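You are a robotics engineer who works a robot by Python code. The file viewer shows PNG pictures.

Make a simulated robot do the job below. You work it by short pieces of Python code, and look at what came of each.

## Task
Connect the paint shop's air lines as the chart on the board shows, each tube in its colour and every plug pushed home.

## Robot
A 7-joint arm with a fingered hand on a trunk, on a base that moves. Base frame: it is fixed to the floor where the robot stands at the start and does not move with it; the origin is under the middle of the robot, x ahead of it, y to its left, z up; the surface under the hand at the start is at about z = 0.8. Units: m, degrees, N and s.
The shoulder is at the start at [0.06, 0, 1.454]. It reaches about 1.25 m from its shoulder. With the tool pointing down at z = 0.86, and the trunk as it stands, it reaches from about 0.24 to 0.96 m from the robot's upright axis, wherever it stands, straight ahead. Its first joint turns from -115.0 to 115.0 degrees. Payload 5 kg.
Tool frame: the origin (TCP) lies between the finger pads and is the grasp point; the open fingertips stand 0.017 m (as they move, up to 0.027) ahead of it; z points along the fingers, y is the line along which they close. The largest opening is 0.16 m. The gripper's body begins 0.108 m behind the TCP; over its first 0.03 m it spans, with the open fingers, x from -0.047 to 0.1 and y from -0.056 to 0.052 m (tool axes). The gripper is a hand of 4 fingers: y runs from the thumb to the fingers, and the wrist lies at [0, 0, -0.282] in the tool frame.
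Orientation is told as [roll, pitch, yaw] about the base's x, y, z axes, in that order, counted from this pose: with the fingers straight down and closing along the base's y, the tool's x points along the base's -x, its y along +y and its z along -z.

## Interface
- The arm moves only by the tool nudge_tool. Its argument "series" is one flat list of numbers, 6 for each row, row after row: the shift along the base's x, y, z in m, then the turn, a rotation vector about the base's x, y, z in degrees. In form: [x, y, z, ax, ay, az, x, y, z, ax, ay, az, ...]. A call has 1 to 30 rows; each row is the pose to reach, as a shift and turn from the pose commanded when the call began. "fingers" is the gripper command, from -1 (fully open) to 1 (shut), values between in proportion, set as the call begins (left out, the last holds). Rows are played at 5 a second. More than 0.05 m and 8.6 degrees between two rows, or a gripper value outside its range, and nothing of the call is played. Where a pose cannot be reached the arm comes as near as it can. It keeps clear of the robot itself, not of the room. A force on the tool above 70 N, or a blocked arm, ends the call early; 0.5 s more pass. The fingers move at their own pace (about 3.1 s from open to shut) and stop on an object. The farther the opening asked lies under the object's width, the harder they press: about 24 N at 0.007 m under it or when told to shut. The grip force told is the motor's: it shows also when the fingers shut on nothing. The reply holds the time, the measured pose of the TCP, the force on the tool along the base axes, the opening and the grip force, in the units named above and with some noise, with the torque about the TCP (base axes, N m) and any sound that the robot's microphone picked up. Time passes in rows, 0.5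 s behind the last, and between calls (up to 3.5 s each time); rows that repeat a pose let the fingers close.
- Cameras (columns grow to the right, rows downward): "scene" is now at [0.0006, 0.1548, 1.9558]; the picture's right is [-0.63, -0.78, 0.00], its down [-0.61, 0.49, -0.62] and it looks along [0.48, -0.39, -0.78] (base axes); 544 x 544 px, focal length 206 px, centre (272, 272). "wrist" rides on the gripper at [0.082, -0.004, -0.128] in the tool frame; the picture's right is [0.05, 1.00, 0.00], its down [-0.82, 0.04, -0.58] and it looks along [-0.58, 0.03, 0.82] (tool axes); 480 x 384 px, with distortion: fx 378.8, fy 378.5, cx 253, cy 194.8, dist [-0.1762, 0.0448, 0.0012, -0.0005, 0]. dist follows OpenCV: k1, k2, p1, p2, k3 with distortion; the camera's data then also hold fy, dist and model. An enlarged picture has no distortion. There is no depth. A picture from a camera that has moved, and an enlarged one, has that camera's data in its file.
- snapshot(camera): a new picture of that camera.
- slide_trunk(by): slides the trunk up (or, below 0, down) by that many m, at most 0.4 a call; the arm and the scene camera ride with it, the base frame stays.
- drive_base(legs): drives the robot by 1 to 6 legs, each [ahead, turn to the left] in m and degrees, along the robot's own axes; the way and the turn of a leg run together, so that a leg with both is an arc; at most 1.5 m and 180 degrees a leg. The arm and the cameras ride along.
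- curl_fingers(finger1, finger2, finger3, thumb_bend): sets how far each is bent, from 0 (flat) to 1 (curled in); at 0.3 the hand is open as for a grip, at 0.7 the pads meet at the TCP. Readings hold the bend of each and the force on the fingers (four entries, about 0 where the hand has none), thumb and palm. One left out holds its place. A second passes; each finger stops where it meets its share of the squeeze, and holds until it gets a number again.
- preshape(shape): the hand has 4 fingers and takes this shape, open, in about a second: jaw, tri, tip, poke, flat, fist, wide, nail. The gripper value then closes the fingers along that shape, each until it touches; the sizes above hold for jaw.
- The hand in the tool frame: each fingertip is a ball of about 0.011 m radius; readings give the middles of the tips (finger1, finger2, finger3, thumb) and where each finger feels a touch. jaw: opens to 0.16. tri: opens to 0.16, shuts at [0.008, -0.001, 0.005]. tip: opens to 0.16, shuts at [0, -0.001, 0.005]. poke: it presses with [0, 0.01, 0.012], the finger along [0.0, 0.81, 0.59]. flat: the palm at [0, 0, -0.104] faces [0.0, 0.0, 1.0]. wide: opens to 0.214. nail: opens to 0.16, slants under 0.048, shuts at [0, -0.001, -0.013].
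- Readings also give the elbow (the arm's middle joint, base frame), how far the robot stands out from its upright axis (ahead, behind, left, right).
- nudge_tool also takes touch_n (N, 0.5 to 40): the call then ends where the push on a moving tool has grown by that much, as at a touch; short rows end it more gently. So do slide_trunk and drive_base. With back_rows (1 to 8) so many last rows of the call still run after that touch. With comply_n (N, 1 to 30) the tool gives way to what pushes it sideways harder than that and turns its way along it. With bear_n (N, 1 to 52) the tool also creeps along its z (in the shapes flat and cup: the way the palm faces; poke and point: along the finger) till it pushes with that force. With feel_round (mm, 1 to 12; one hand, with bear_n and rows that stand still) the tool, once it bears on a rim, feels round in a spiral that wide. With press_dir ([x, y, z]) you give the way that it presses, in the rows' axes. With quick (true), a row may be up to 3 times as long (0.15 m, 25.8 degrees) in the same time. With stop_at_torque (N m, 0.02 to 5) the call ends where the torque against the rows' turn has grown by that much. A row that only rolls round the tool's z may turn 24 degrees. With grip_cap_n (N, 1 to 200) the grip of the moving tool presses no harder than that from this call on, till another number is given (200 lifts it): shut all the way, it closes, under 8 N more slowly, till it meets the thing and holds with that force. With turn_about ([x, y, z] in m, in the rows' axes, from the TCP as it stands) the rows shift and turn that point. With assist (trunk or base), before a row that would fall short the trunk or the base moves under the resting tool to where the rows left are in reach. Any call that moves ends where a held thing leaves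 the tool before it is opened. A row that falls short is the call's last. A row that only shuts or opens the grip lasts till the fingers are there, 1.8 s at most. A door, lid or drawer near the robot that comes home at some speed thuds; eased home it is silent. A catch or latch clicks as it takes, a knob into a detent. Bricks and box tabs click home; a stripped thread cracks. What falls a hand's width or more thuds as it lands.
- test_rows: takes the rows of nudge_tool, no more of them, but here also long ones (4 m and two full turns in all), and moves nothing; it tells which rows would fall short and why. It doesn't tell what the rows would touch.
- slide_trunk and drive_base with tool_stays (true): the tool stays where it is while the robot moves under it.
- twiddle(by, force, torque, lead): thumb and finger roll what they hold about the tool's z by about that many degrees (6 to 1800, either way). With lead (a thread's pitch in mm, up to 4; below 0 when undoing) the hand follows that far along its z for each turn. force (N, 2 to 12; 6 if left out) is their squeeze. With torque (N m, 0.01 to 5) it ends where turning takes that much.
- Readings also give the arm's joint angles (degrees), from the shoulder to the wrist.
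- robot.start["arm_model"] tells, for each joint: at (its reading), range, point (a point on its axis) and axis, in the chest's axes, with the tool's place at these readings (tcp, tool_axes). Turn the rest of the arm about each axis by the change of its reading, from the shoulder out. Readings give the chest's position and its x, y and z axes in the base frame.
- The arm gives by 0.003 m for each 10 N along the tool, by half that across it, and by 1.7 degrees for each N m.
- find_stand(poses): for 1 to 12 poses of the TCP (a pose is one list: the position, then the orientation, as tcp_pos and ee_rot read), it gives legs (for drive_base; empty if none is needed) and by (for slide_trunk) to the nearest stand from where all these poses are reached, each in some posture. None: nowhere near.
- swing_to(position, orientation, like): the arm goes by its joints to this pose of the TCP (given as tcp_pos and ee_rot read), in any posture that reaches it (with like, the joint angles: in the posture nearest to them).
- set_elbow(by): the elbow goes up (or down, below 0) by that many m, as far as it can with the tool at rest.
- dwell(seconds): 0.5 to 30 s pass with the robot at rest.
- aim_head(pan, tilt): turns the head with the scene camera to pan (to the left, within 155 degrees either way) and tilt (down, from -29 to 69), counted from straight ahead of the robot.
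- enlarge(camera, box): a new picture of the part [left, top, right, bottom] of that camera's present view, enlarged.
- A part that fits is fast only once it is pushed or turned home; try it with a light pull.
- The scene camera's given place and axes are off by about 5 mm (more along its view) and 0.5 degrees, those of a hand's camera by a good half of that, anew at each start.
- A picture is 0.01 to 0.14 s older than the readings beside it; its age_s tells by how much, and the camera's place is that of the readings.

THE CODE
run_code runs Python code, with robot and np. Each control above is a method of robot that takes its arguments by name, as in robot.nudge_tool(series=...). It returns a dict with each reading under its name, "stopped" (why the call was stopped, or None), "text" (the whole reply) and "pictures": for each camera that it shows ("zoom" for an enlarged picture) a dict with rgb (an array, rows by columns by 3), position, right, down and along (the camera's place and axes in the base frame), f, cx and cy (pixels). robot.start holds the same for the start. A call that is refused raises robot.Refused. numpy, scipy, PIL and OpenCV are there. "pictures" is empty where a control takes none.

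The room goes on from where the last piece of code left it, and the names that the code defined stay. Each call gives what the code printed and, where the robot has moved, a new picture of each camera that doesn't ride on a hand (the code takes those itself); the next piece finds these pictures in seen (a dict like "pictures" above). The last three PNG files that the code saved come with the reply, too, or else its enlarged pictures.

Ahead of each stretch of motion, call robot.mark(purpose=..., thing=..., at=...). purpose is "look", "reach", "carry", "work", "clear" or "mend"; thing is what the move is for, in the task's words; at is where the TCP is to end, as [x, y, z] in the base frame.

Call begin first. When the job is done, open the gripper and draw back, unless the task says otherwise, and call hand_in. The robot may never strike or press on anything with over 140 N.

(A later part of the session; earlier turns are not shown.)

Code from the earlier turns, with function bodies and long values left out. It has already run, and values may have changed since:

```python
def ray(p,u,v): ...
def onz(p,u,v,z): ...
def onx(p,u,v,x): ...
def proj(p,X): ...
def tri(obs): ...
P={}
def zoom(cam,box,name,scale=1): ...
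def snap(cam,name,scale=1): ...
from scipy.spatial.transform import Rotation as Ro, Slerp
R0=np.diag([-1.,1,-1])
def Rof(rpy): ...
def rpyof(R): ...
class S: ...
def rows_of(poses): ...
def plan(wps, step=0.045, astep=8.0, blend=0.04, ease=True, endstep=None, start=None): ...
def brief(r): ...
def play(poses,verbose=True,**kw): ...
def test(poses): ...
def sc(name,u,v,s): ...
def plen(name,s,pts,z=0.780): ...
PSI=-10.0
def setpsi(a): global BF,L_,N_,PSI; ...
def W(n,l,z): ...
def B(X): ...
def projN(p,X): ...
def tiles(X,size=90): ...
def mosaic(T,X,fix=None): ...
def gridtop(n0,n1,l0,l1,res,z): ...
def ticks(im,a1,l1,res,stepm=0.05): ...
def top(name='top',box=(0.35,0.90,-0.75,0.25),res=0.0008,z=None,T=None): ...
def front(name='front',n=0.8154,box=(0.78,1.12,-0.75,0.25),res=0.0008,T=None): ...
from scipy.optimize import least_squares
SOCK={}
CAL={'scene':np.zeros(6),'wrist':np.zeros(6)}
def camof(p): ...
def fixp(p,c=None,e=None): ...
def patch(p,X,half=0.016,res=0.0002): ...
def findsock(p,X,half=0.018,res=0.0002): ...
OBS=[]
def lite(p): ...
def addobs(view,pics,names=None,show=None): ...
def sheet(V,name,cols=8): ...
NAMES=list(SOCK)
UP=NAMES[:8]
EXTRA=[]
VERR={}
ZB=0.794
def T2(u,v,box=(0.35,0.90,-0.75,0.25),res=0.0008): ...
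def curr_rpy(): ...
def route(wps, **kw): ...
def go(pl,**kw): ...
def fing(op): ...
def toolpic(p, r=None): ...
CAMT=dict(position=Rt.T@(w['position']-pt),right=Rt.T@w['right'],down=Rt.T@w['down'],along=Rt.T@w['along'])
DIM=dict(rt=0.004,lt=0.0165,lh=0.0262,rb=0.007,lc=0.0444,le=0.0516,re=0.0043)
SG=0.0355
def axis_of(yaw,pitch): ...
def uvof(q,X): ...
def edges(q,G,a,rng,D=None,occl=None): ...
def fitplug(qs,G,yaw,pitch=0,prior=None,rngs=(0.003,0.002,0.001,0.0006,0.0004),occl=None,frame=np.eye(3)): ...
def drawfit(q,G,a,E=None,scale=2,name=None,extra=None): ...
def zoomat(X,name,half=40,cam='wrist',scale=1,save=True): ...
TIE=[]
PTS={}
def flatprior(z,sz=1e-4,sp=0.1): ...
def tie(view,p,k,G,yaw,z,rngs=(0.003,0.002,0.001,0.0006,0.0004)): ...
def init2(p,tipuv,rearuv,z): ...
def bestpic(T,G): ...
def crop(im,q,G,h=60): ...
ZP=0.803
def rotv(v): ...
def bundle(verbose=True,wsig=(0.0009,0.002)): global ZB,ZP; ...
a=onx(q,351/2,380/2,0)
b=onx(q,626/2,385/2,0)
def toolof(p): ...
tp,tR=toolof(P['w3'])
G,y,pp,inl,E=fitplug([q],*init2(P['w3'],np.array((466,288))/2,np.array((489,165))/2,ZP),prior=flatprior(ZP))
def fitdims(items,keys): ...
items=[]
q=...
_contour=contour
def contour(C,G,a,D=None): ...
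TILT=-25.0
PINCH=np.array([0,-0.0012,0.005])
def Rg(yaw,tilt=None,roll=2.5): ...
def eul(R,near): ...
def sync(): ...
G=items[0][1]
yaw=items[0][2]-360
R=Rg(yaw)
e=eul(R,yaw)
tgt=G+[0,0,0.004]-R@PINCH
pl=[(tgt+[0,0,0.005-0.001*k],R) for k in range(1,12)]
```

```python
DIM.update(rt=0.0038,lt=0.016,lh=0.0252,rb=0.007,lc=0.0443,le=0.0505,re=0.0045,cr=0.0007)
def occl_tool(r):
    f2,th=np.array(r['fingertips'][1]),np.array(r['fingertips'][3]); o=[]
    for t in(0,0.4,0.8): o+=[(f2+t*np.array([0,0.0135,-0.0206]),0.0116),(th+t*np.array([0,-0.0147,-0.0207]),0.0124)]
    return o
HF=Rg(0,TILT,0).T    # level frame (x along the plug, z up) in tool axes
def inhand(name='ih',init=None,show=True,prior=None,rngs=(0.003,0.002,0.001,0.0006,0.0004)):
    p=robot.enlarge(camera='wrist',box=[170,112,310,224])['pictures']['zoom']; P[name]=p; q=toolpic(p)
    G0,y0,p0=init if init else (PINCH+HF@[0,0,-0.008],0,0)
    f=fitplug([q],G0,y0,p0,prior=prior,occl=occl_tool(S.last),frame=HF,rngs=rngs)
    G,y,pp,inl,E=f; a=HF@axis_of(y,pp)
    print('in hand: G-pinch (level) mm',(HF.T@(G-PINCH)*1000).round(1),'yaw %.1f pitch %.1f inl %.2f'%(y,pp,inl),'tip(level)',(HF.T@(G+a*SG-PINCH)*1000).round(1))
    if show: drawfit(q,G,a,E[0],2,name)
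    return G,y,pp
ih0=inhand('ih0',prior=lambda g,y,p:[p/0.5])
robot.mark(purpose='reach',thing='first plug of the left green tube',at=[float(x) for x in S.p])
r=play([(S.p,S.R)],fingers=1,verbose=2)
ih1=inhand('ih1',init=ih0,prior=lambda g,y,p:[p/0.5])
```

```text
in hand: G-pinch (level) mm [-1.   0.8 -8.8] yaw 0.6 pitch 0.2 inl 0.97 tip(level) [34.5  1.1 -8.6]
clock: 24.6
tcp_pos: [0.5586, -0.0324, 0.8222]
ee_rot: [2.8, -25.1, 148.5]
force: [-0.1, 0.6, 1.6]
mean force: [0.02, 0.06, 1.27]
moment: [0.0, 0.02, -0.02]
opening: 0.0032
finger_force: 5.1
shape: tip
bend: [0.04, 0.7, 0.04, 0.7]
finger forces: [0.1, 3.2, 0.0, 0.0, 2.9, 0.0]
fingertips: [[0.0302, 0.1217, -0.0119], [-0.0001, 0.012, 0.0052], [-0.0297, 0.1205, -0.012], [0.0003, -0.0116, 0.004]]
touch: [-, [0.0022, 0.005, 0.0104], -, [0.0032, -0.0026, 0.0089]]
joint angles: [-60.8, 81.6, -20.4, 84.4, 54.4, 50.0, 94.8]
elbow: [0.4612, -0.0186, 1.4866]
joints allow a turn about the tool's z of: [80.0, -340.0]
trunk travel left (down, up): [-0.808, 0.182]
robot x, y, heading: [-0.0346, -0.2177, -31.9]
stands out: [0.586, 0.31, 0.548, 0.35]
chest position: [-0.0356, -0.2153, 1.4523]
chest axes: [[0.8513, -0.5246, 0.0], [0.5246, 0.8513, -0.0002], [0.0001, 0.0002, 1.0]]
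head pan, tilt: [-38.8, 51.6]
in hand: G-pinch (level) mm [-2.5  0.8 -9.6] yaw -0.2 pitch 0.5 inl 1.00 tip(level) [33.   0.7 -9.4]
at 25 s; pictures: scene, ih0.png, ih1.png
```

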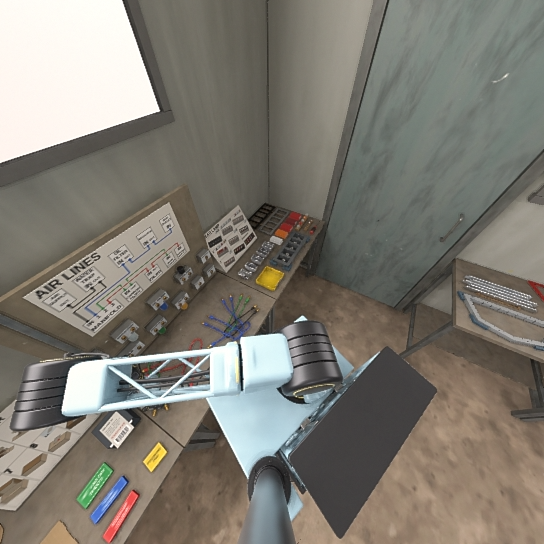

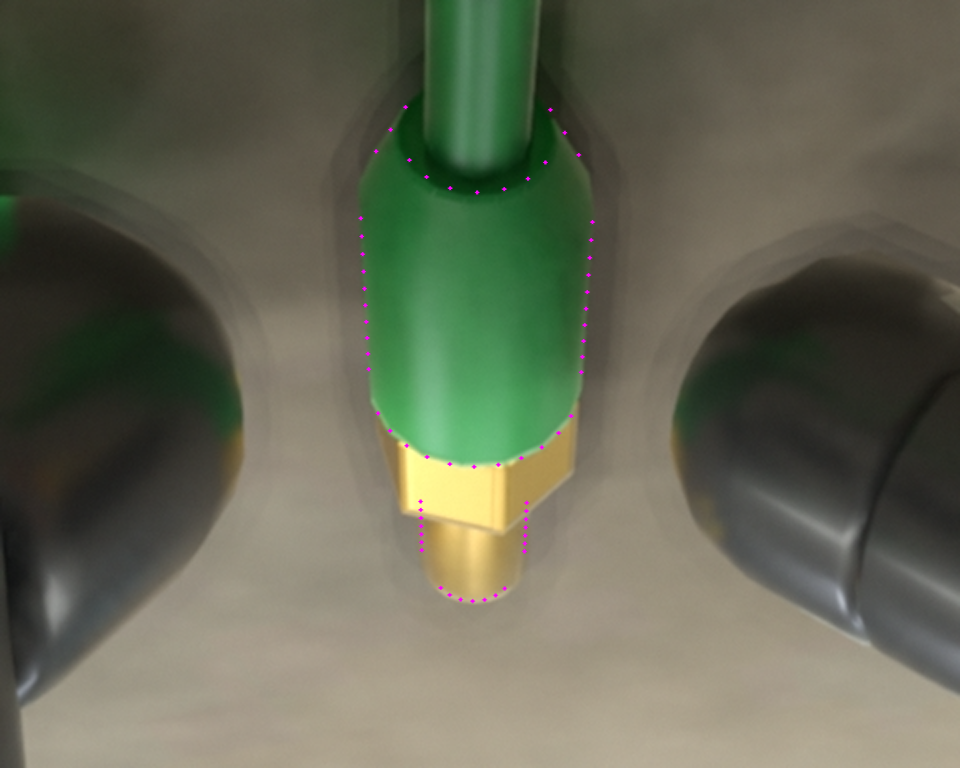

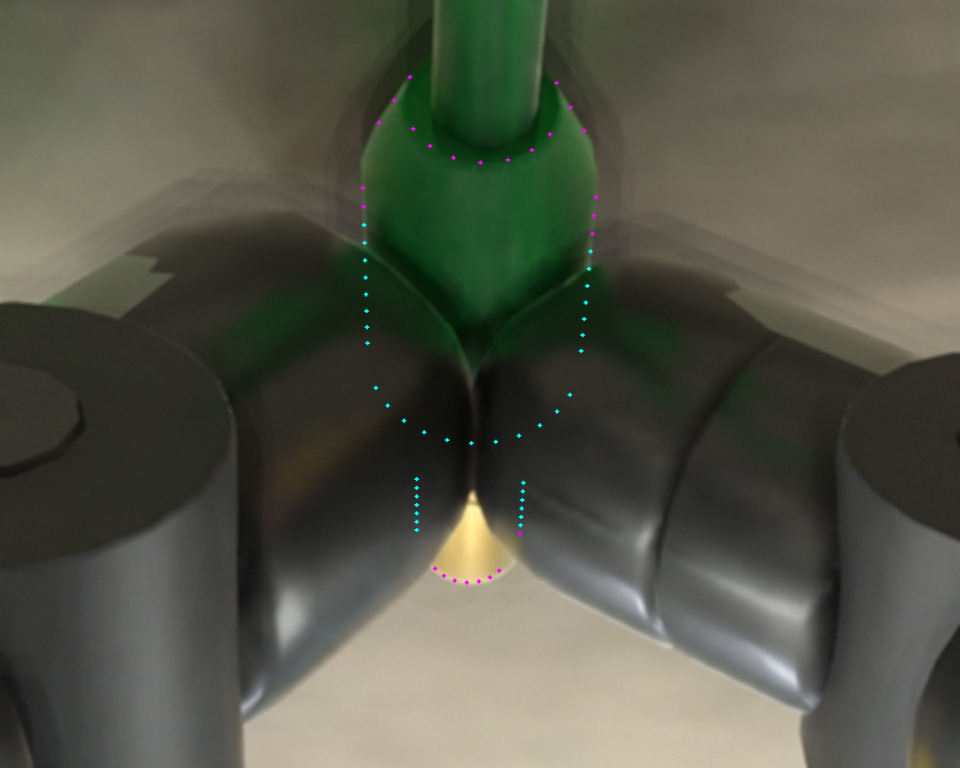

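```python
robot.mark(purpose='mend',thing='grip on the first green plug',at=[float(x) for x in S.p+[0,0,0.03]])
r=play([(S.p+[0,0,z],S.R) for z in (0.0,0.002,0.012,0.024,0.03)],fingers=fing(0.026))
r=robot.preshape(shape='nail'); print(r['text']); S.last=r
r=play([(S.p-[0,0,0.005],S.R)]*1,fingers=fing(0.026),verbose=2)
snap('wrist','n1',2); zoom('wrist',[140,85,340,245],'n2',2)
```

```text
{'stopped': None, 'clock': 27.0, 'tcp_pos': [0.5596, -0.0307, 0.8533], 'ee_rot': [2.8, -25.0, 148.5], 'force': [0.5, -0.6, -0.4], 'moment': [0.01, 0.01, 0.01], 'opening': 0.0267, 'finger_force': 0.0, 'joint angles': [-61.2, 78.4, -20.7, 87.1, 53.6, 50.5, 95.0]}
clock: 27.9
tcp_pos: [0.5595, -0.0307, 0.8529]
ee_rot: [2.8, -25.1, 148.5]
force: [0.7, -0.1, 0.6]
moment: [0.02, 0.01, 0.0]
opening: 0.1598
finger_force: 0.0
shape: nail
bend: [0.01, 0.31, 0.01, 0.32]
finger forces: [0.0, 0.0, 0.1, 0.0, 0.0, 0.0]
fingertips: [[0.0301, 0.1247, -0.0147], [-0.0003, 0.0894, 0.0071], [-0.0298, 0.1249, -0.0152], [-0.0004, -0.0903, 0.0054]]
joint angles: [-61.2, 78.5, -20.7, 87.0, 53.6, 50.5, 95.1]
elbow: [0.4558, -0.0151, 1.5104]
trunk travel left (down, up): [-0.808, 0.182]
robot x, y, heading: [-0.0346, -0.2177, -31.9]
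stands out: [0.585, 0.31, 0.575, 0.35]
chest position: [-0.0354, -0.2152, 1.4522]
chest axes: [[0.8513, -0.5246, -0.0001], [0.5246, 0.8513, -0.0004], [0.0003, 0.0003, 1.0]]
head pan, tilt: [-38.8, 51.6]
clock: 28.6
tcp_pos: [0.557, -0.0317, 0.8477]
ee_rot: [2.8, -25.1, 148.5]
force: [0.2, 0.2, 0.1]
moment: [-0.02, 0.0, -0.03]
opening: 0.139
finger_force: 0.1
shape: nail
bend: [0.01, 0.37, 0.01, 0.34]
finger forces: [0.0, 0.0, 0.0, 0.0, 0.0, 0.0]
fingertips: [[0.0301, 0.1247, -0.0147], [0.0005, 0.0765, 0.007], [-0.0298, 0.1249, -0.0152], [-0.0004, -0.0803, 0.0047]]
joint angles: [-61.0, 79.0, -20.6, 86.7, 53.7, 50.3, 95.0]
elbow: [0.4587, -0.0166, 1.5098]
joints allow a turn about the tool's z of: [80.0, -340.0]
trunk travel left (down, up): [-0.808, 0.182]
robot x, y, heading: [-0.0346, -0.2177, -31.9]
stands out: [0.585, 0.31, 0.568, 0.35]
chest position: [-0.0354, -0.2152, 1.4522]
chest axes: [[0.8513, -0.5246, 0.0], [0.5246, 0.8513, -0.0004], [0.0002, 0.0003, 1.0]]
head pan, tilt: [-38.8, 51.6]
at 29 s; pictures: scene, n1.png, n2.png
```

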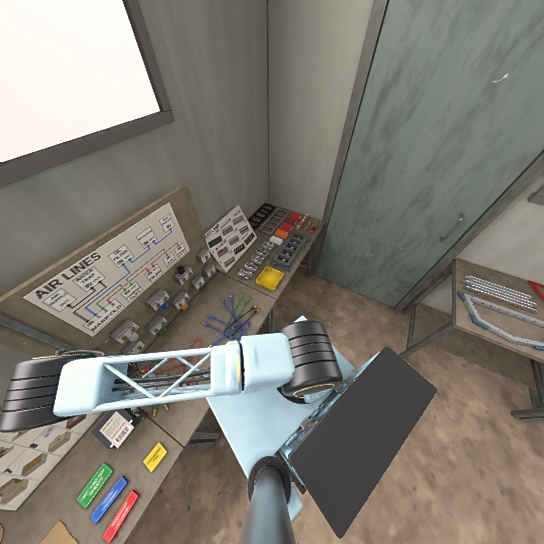

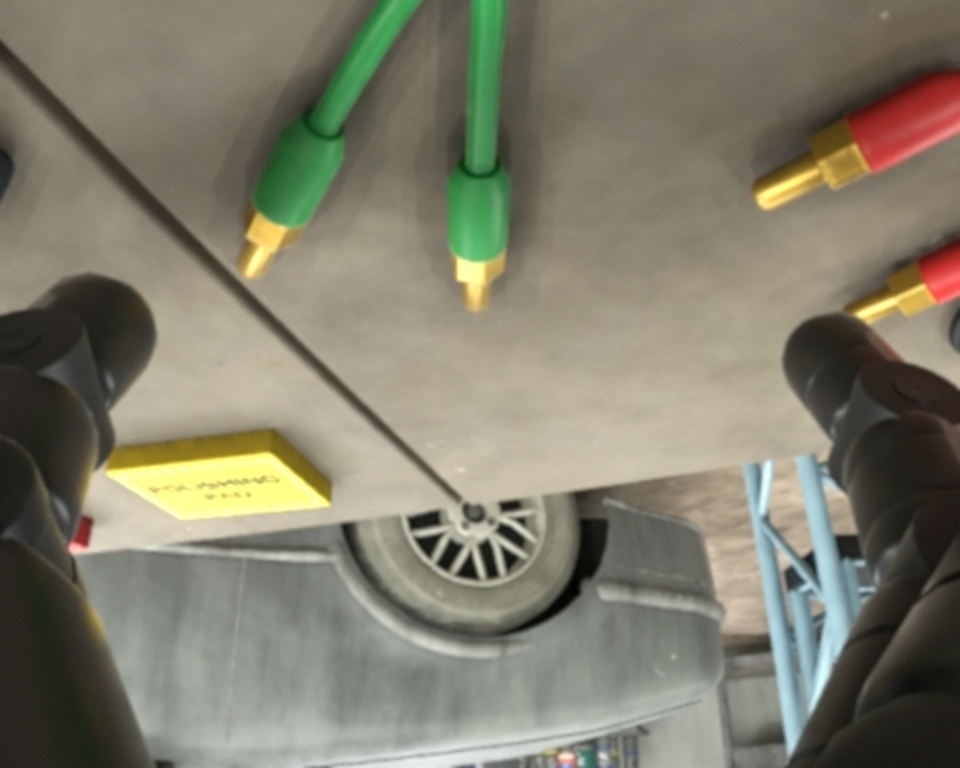

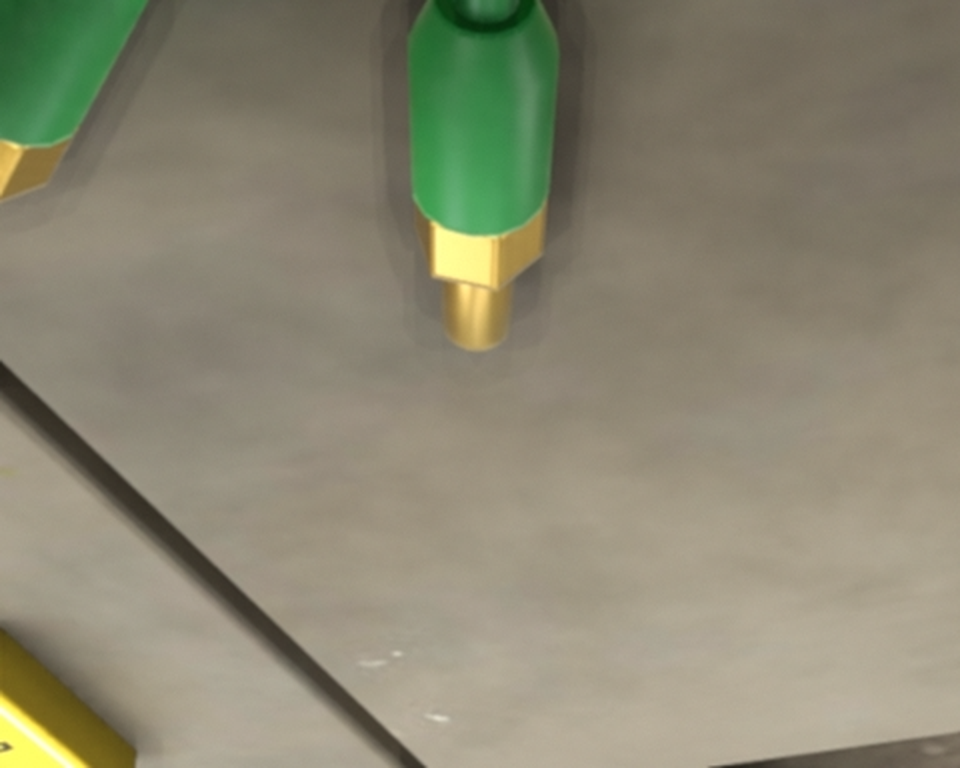

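```python
r=play([(S.p-[0,0,0.0005*k],S.R) for k in range(1,10)],fingers=fing(0.026),verbose=2)
snap('wrist','n1',2); zoom('wrist',[140,85,340,245],'n2',2)
```

```text
clock: 32.5
tcp_pos: [0.5592, -0.0318, 0.8417]
ee_rot: [2.8, -25.1, 148.5]
force: [-0.5, -0.9, -0.3]
moment: [-0.01, 0.02, 0.04]
opening: 0.026
finger_force: 0.1
shape: nail
bend: [0.01, 0.69, 0.01, 0.54]
finger forces: [0.1, 0.0, 0.1, 0.1, 0.0, 0.0]
fingertips: [[0.0301, 0.1247, -0.0147], [0.0001, 0.0227, -0.0118], [-0.0298, 0.1249, -0.0152], [0.0001, -0.0264, -0.0137]]
joint angles: [-60.9, 79.4, -20.5, 86.2, 53.7, 50.3, 95.0]
elbow: [0.4598, -0.0172, 1.5047]
joints allow a turn about the tool's z of: [80.0, -340.0]
trunk travel left (down, up): [-0.808, 0.182]
robot x, y, heading: [-0.0346, -0.2177, -31.9]
stands out: [0.586, 0.31, 0.561, 0.35]
chest position: [-0.0353, -0.2153, 1.4522]
chest axes: [[0.8513, -0.5246, -0.0001], [0.5246, 0.8513, -0.0003], [0.0003, 0.0002, 1.0]]
head pan, tilt: [-38.8, 51.6]
at 33 s; pictures: scene, n1.png, n2.png
```

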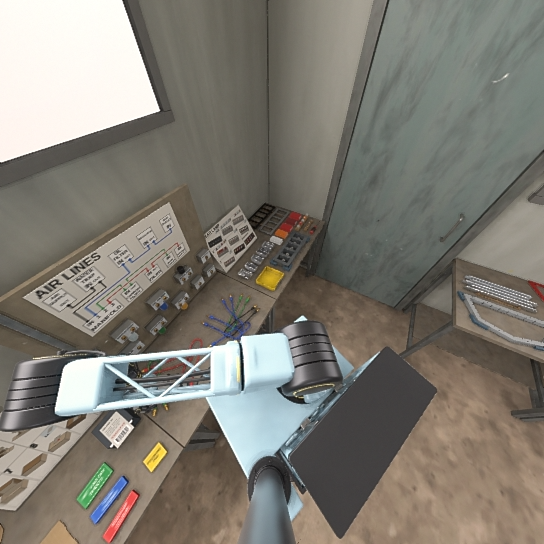

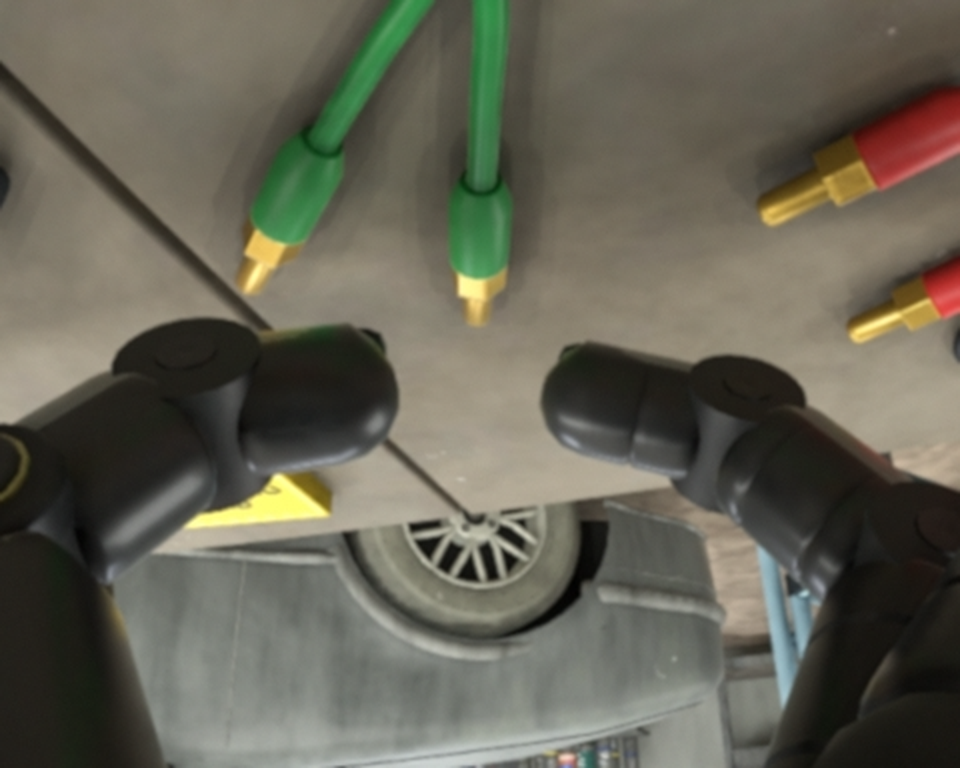

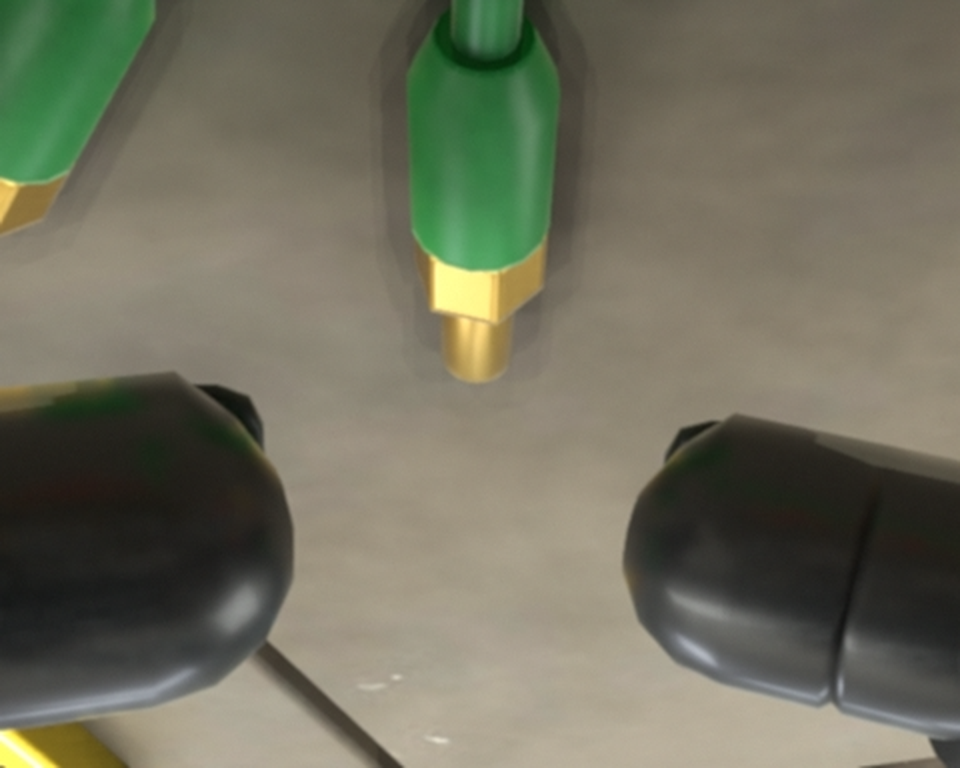

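```python
sync()
q=fixp(P['n2']); G,y,pp,inl,E=fitplug([q],items[0][1],items[0][2],prior=flatprior(0.8072)); print(B(G),y-PSI,inl)
yaw=y-360; a=axis_of(yaw,0); R=Rg(yaw,roll=1.0); e=eul(R,yaw)
tgt=G-a*0.002-R@PINCH; tgt[2]=0.8195
robot.mark(purpose='mend',thing='grip on the first green plug',at=[float(x) for x in tgt])
r=robot.curl_fingers(finger2=0.64,thumb_bend=0.63); print(r['text']); S.last=r
pl=route([(tgt+[0,0,0.003],e)],step=0.008)+[(tgt+[0,0,0.003-0.001*k],R) for k in range(1,8)]
r=go(pl,touch_n=3,verbose=2)
sync(); print(S.p-tgt)
ih0=inhand('ih0',prior=lambda g,y,p:[p/0.5])
```

```text
[0.5573 0.0619 0.8072] 158.99152814623736 1.0
clock: 33.8
tcp_pos: [0.5591, -0.0317, 0.8417]
ee_rot: [2.8, -25.1, 148.5]
force: [0.5, 0.2, 0.8]
mean force: [-0.3, -0.03, 0.02]
moment: [0.04, 0.0, -0.01]
opening: 0.1303
finger_force: 0.0
shape: fingers
bend: [0.01, 0.72, 0.01, 0.64]
finger forces: [0.0, 0.0, 0.0, 0.0, 0.0, 0.0]
fingertips: [[0.0301, 0.1247, -0.0147], [-0.0005, 0.0117, -0.0036], [-0.0298, 0.1249, -0.0152], [0.0001, -0.0167, -0.0056]]
joint angles: [-60.9, 79.4, -20.5, 86.2, 53.7, 50.2, 95.0]
elbow: [0.4598, -0.0172, 1.5047]
trunk travel left (down, up): [-0.808, 0.182]
robot x, y, heading: [-0.0346, -0.2177, -31.9]
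stands out: [0.586, 0.31, 0.55, 0.35]
chest position: [-0.0354, -0.2152, 1.4522]
chest axes: [[0.8513, -0.5246, -0.0001], [0.5246, 0.8513, -0.0004], [0.0003, 0.0003, 1.0]]
head pan, tilt: [-38.8, 51.6]
clock: 36.2
tcp_pos: [0.5607, -0.0347, 0.8215]
ee_rot: [1.1, -24.9, 149.3]
force: [-1.1, -1.5, 4.6]
moment: [0.1, -0.03, -0.01]
opening: 0.1406
finger_force: 1.5
shape: fingers
bend: [0.01, 0.64, 0.01, 0.64]
finger forces: [0.1, 0.1, 0.0, 0.0, 3.8, 0.0]
fingertips: [[0.0301, 0.1247, -0.0147], [-0.0003, 0.0235, 0.0067], [-0.0298, 0.1249, -0.0152], [-0.0012, -0.0256, 0.0051]]
touch: [-, -, -, [0.0073, -0.0301, 0.0186]]
joint angles: [-59.4, 81.2, -19.1, 84.9, 54.5, 48.4, 93.1]
elbow: [0.4647, -0.031, 1.4896]
joints allow a turn about the tool's z of: [80.0, -340.0]
trunk travel left (down, up): [-0.808, 0.182]
robot x, y, heading: [-0.0346, -0.2177, -31.9]
stands out: [0.587, 0.31, 0.547, 0.35]
chest position: [-0.0358, -0.2154, 1.4522]
chest axes: [[0.8513, -0.5247, 0.0001], [0.5247, 0.8513, -0.0001], [0.0, 0.0001, 1.0]]
head pan, tilt: [-38.8, 51.6]
stopped in row 9: the force on the tool changed by as much as was asked; the commanded pose now lies on the row's line, as far along as the tool got
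[-0.0017 -0.001   0.0004]
in hand: G-pinch (level) mm [ 2.4  0.1 -8.8] yaw -0.0 pitch 0.7 inl 0.98 tip(level) [37.9  0.1 -8.4]
at 36 s; pictures: scene, ih0.png
```

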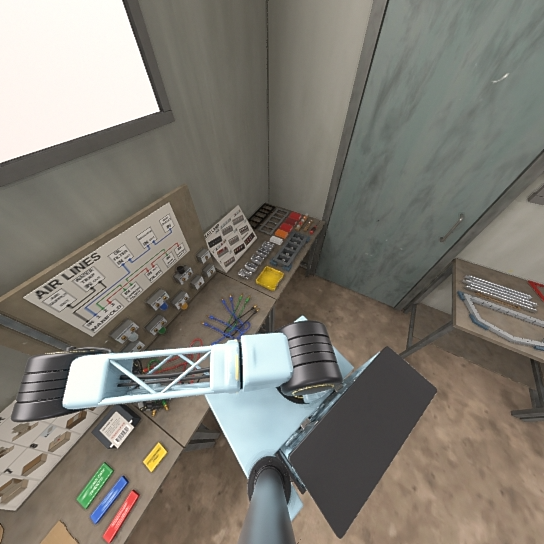

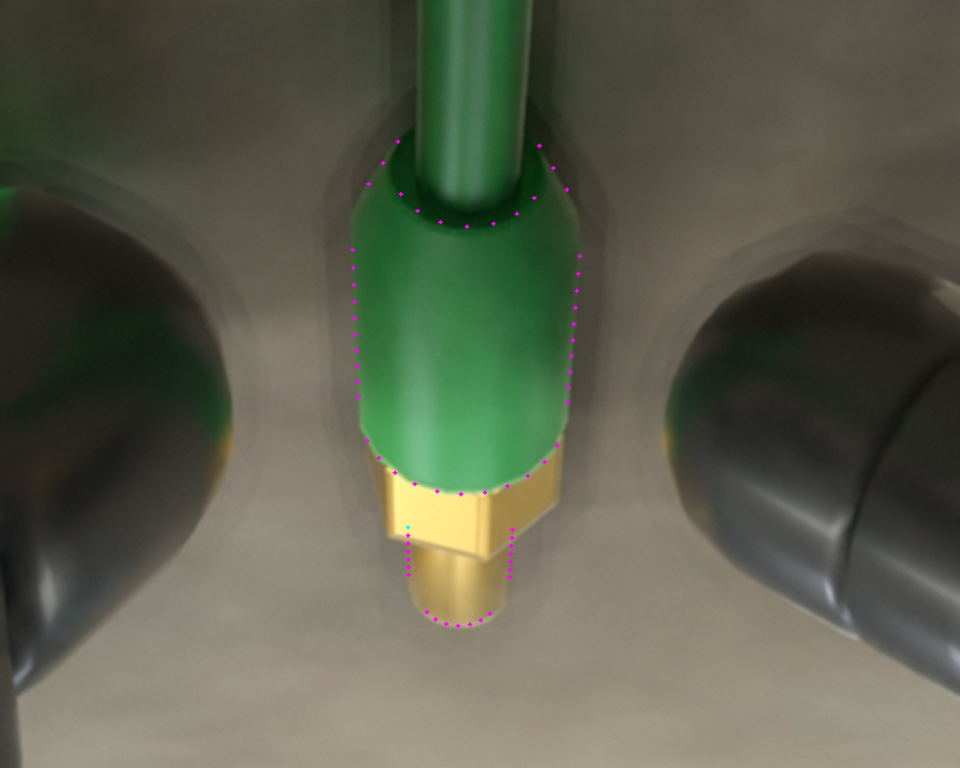

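```python
r=robot.curl_fingers(finger2=0.69,thumb_bend=0.69); print(r['text']); S.last=r
ih1=inhand('ih1',init=ih0,prior=lambda g,y,p:[p/0.5])
```

```text
clock: 37.5
tcp_pos: [0.5627, -0.0356, 0.8213]
ee_rot: [1.1, -24.9, 149.3]
force: [-0.2, 1.2, 4.1]
mean force: [0.33, 0.76, 3.12]
moment: [0.07, 0.0, 0.03]
opening: 0.1293
finger_force: 4.5
shape: fingers
bend: [0.01, 0.69, 0.01, 0.7]
finger forces: [0.0, 2.9, 0.0, 0.0, 6.6, 0.1]
fingertips: [[0.0301, 0.1247, -0.0147], [0.0001, 0.0133, 0.0071], [-0.0298, 0.1249, -0.0152], [0.0002, -0.0148, 0.0051]]
touch: [-, [0.0022, 0.0043, 0.011], -, [0.0057, -0.0118, 0.0164]]
joint angles: [-59.4, 81.2, -19.2, 84.9, 54.5, 48.5, 93.2]
elbow: [0.4666, -0.0272, 1.4895]
trunk travel left (down, up): [-0.808, 0.182]
robot x, y, heading: [-0.0346, -0.2177, -31.9]
stands out: [0.587, 0.31, 0.542, 0.35]
chest position: [-0.0356, -0.2153, 1.4522]
chest axes: [[0.8513, -0.5246, 0.0], [0.5246, 0.8513, -0.0003], [0.0001, 0.0002, 1.0]]
head pan, tilt: [-38.8, 51.6]
in hand: G-pinch (level) mm [ 1.9  0.2 -8.8] yaw 0.5 pitch 0.5 inl 0.91 tip(level) [37.4  0.5 -8.5]
at 38 s; pictures: scene, ih1.png
```

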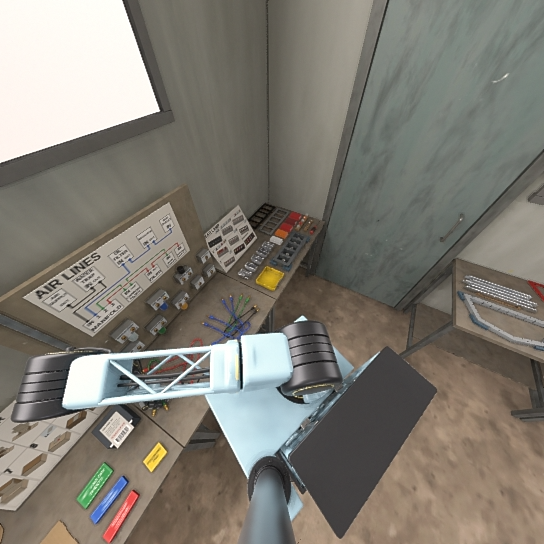

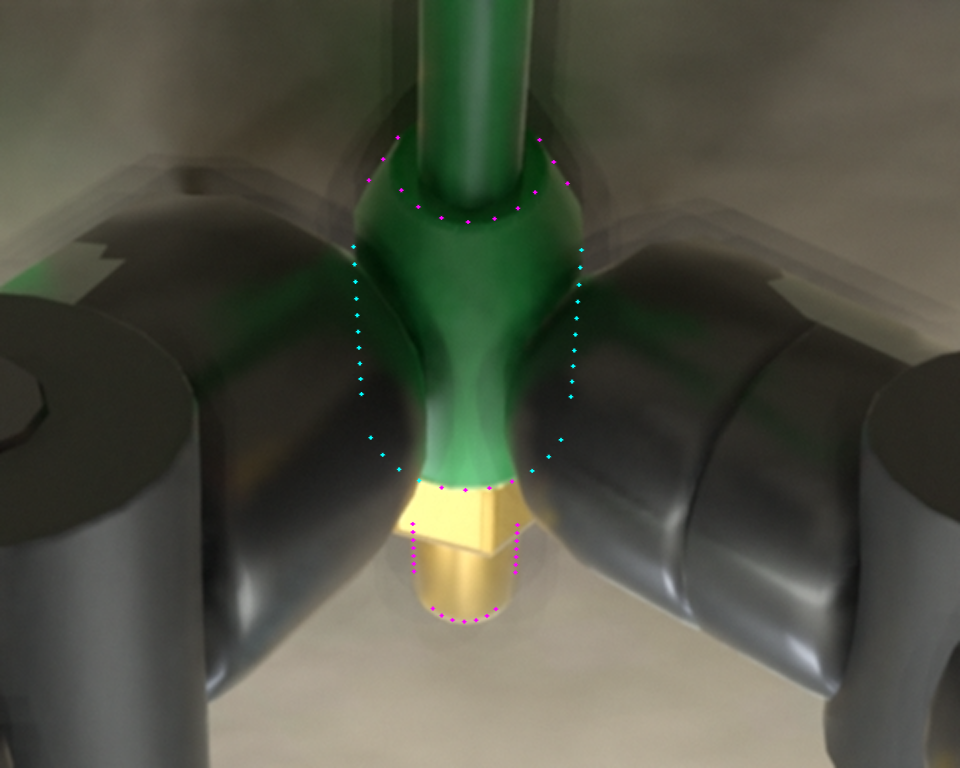

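```python
robot.mark(purpose='carry',thing='first plug of the left green tube',at=[float(x) for x in S.p+[0,0,0.02]])
r=play([(S.p+[0,0,z],S.R) for z in (0.002,0.006,0.012,0.018,0.022)],verbose=2)
ih2=inhand('ih2',init=ih1)
snap('wrist','n1',2);
```

```text
clock: 39.0
tcp_pos: [0.5605, -0.036, 0.8426]
ee_rot: [1.5, -24.7, 149.2]
force: [-1.4, 0.6, 0.1]
moment: [0.02, 0.04, 0.02]
opening: 0.1267
finger_force: 0.1
shape: fingers
bend: [0.01, 0.69, 0.01, 0.7]
finger forces: [0.1, 0.0, 0.0, 0.0, 0.1, 0.1]
fingertips: [[0.0301, 0.1247, -0.0147], [0.0004, 0.0117, 0.0074], [-0.0298, 0.1249, -0.0152], [0.0, -0.0115, 0.0057]]
joint angles: [-59.7, 78.8, -19.4, 87.1, 53.9, 48.7, 93.3]
elbow: [0.4627, -0.0272, 1.5123]
joints allow a turn about the tool's z of: [80.0, -340.0]
trunk travel left (down, up): [-0.808, 0.182]
robot x, y, heading: [-0.0346, -0.2177, -31.9]
stands out: [0.586, 0.31, 0.542, 0.35]
chest position: [-0.0353, -0.2151, 1.4522]
chest axes: [[0.8513, -0.5246, -0.0001], [0.5246, 0.8513, -0.0005], [0.0003, 0.0004, 1.0]]
head pan, tilt: [-38.8, 51.6]
in hand: G-pinch (level) mm [-17.2   3.7   8. ] yaw 12.8 pitch 8.8 inl 0.91 tip(level) [17.  11.5 13.4]
at 39 s; pictures: scene, ih2.png, n1.png
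```

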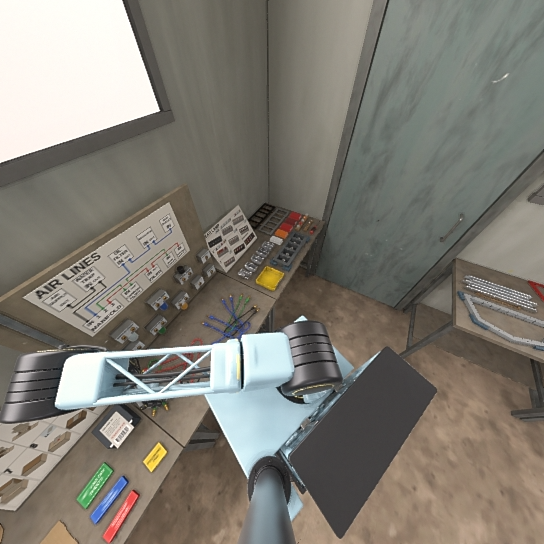

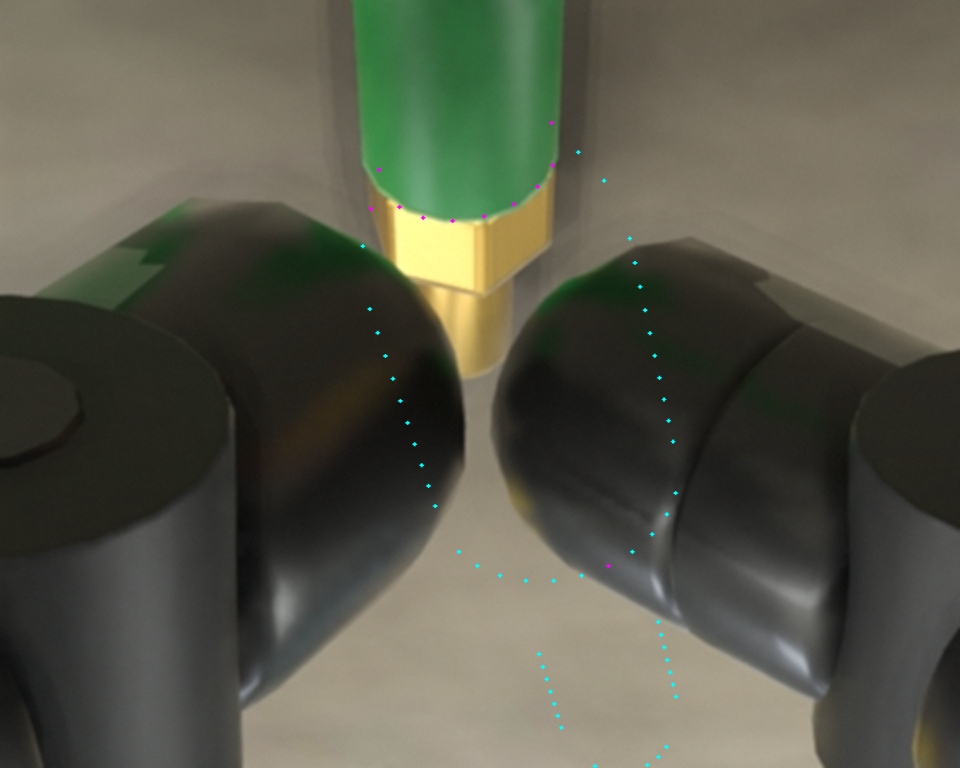

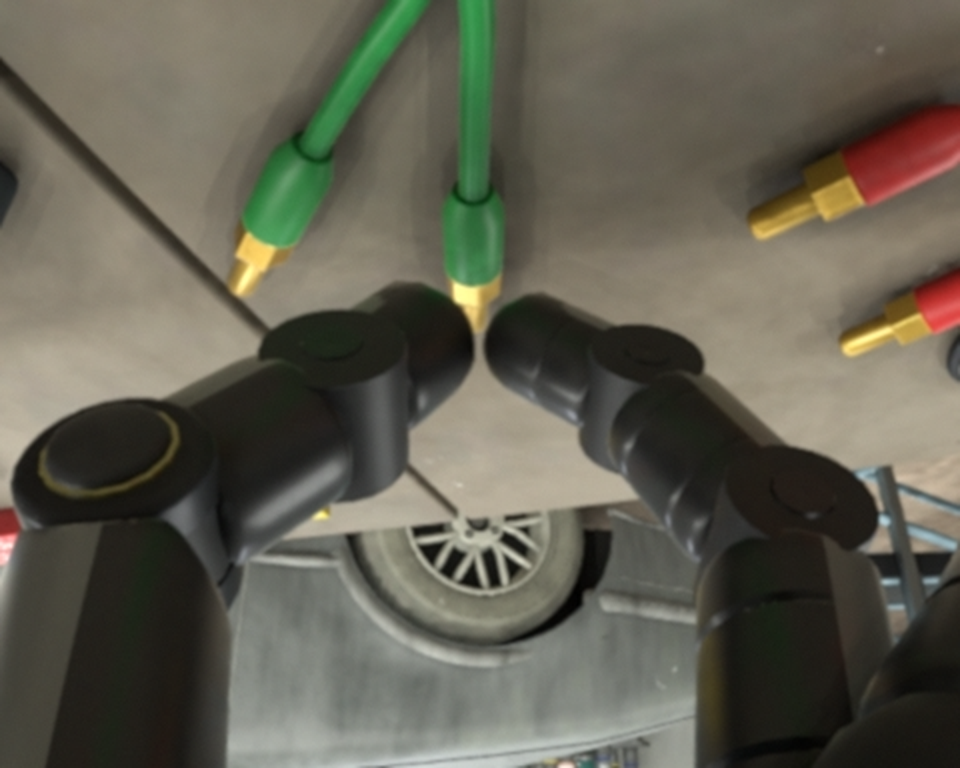

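```python
sync()
q=fixp(P['n1']); G,y,pp,inl,E=fitplug([fixp(zoomat(G,'n2',60,save=False))],G,y,prior=flatprior(0.8072)); print(B(G),y-PSI,inl)
yaw=y-360; a=axis_of(yaw,0); lat=axis_of(yaw+90,0); R=Rg(yaw,roll=2.0); e=eul(R,yaw)
tgt=G+lat*0.022-R@PINCH; tgt[2]=0.842
robot.mark(purpose='mend',thing='room beside the first green plug',at=[float(x) for x in tgt])
r=go(route([(tgt,e)],step=0.004),fingers=fing(0.066),verbose=2)
snap('wrist','n1',2);
```

```text
[0.5578 0.0623 0.8071] 160.17268876780372 0.9206349206349206
clock: 40.6
tcp_pos: [0.5498, -0.0528, 0.8425]
ee_rot: [2.1, -25.4, 149.8]
force: [0.5, -0.1, -0.9]
moment: [-0.01, -0.02, -0.02]
opening: 0.0661
finger_force: 0.0
shape: nail
bend: [0.05, 0.54, 0.05, 0.5]
finger forces: [0.0, 0.0, 0.1, 0.0, 0.0, 0.0]
fingertips: [[0.0307, 0.1192, -0.0098], [0.0009, 0.0439, 0.0018], [-0.0298, 0.1187, -0.0097], [-0.0002, -0.0444, -0.0003]]
joint angles: [-59.0, 78.7, -19.5, 88.5, 53.0, 48.7, 91.9]
elbow: [0.4631, -0.0309, 1.5086]
joints allow a turn about the tool's z of: [90.0, -340.0]
trunk travel left (down, up): [-0.808, 0.182]
robot x, y, heading: [-0.0346, -0.2177, -31.9]
stands out: [0.588, 0.31, 0.544, 0.35]
chest position: [-0.0354, -0.2153, 1.4522]
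chest axes: [[0.8513, -0.5246, -0.0001], [0.5246, 0.8513, -0.0003], [0.0003, 0.0002, 1.0]]
head pan, tilt: [-38.8, 51.6]
at 41 s; pictures: scene, n1.png
```

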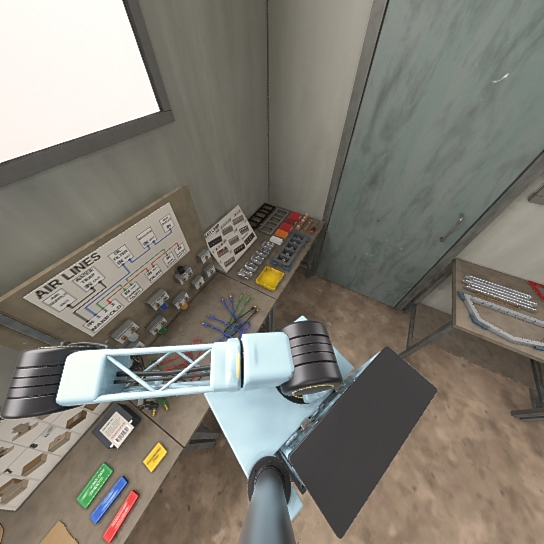

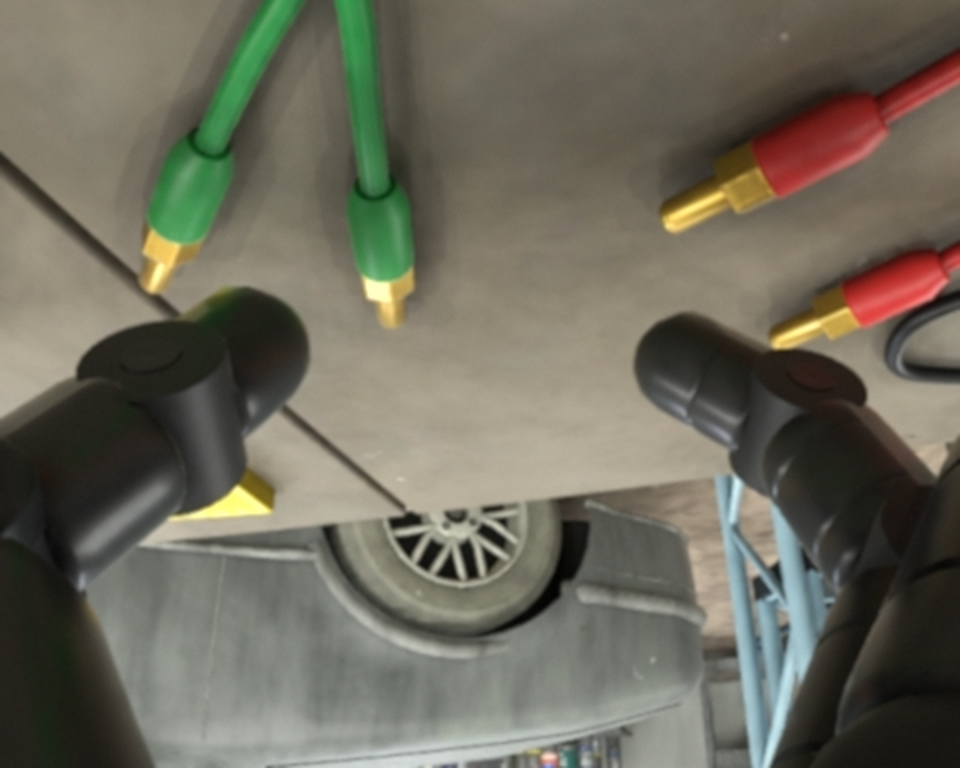

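```python
TILT=-20.0; HF=Rg(0,TILT,0).T
PN=np.array([0,-0.0018,-0.0128])
R=Rg(yaw,roll=3.0); e=eul(R,yaw)
tgt=G-R@PINCH; tgt[2]=0.8225
robot.mark(purpose='mend',thing='room beside the first green plug',at=[float(x) for x in tgt])
r=robot.curl_fingers(finger1=0,finger3=0,finger2=0.64,thumb_bend=0.63)
r=go(route([(tgt+[0,0,0.019],e),(tgt,e)],step=0.009,blend=0.004),touch_n=3,verbose=2)
r=robot.curl_fingers(thumb_bend=0.44); print(r['text']); S.last=r
snap('wrist','n1',2);
```

```text
clock: 44.0
tcp_pos: [0.5587, -0.0334, 0.8238]
ee_rot: [3.2, -20.3, 149.5]
force: [0.3, 0.5, -0.8]
moment: [0.0, -0.02, 0.0]
opening: 0.1419
finger_force: 0.0
shape: fingers
bend: [0.01, 0.64, 0.01, 0.63]
finger forces: [0.0, 0.0, 0.0, 0.0, 0.0, 0.0]
fingertips: [[0.0306, 0.1253, -0.0159], [-0.0005, 0.0233, 0.0055], [-0.0305, 0.1257, -0.016], [-0.0002, -0.0276, 0.0045]]
joint angles: [-62.1, 79.9, -19.8, 87.4, 53.8, 44.1, 94.9]
elbow: [0.4524, -0.0067, 1.5011]
joints allow a turn about the tool's z of: [80.0, -340.0]
trunk travel left (down, up): [-0.808, 0.182]
robot x, y, heading: [-0.0346, -0.2177, -31.9]
stands out: [0.566, 0.31, 0.552, 0.35]
chest position: [-0.0354, -0.2153, 1.4522]
chest axes: [[0.8514, -0.5246, -0.0001], [0.5246, 0.8514, -0.0003], [0.0003, 0.0002, 1.0]]
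head pan, tilt: [-38.8, 51.6]
clock: 45.3
tcp_pos: [0.5588, -0.033, 0.8234]
ee_rot: [3.1, -20.4, 149.5]
force: [-0.4, -1.1, 0.0]
mean force: [-0.14, -0.32, 0.7]
moment: [-0.01, 0.0, 0.0]
opening: 0.1822
finger_force: 0.0
shape: fingers
bend: [0.01, 0.64, 0.01, 0.45]
finger forces: [0.1, 0.1, 0.0, 0.0, 0.0, 0.0]
fingertips: [[0.0306, 0.1253, -0.0159], [-0.0005, 0.0233, 0.0055], [-0.0305, 0.1257, -0.016], [0.0004, -0.0686, 0.0039]]
joint angles: [-62.2, 79.9, -19.8, 87.4, 53.8, 44.0, 94.9]
elbow: [0.4551, -0.0059, 1.5016]
trunk travel left (down, up): [-0.808, 0.182]
robot x, y, heading: [-0.0346, -0.2177, -31.9]
stands out: [0.565, 0.31, 0.568, 0.35]
chest position: [-0.0354, -0.2152, 1.4522]
chest axes: [[0.8513, -0.5246, -0.0001], [0.5246, 0.8513, -0.0004], [0.0003, 0.0003, 1.0]]
head pan, tilt: [-38.8, 51.6]
at 45 s; pictures: scene, n1.png
```

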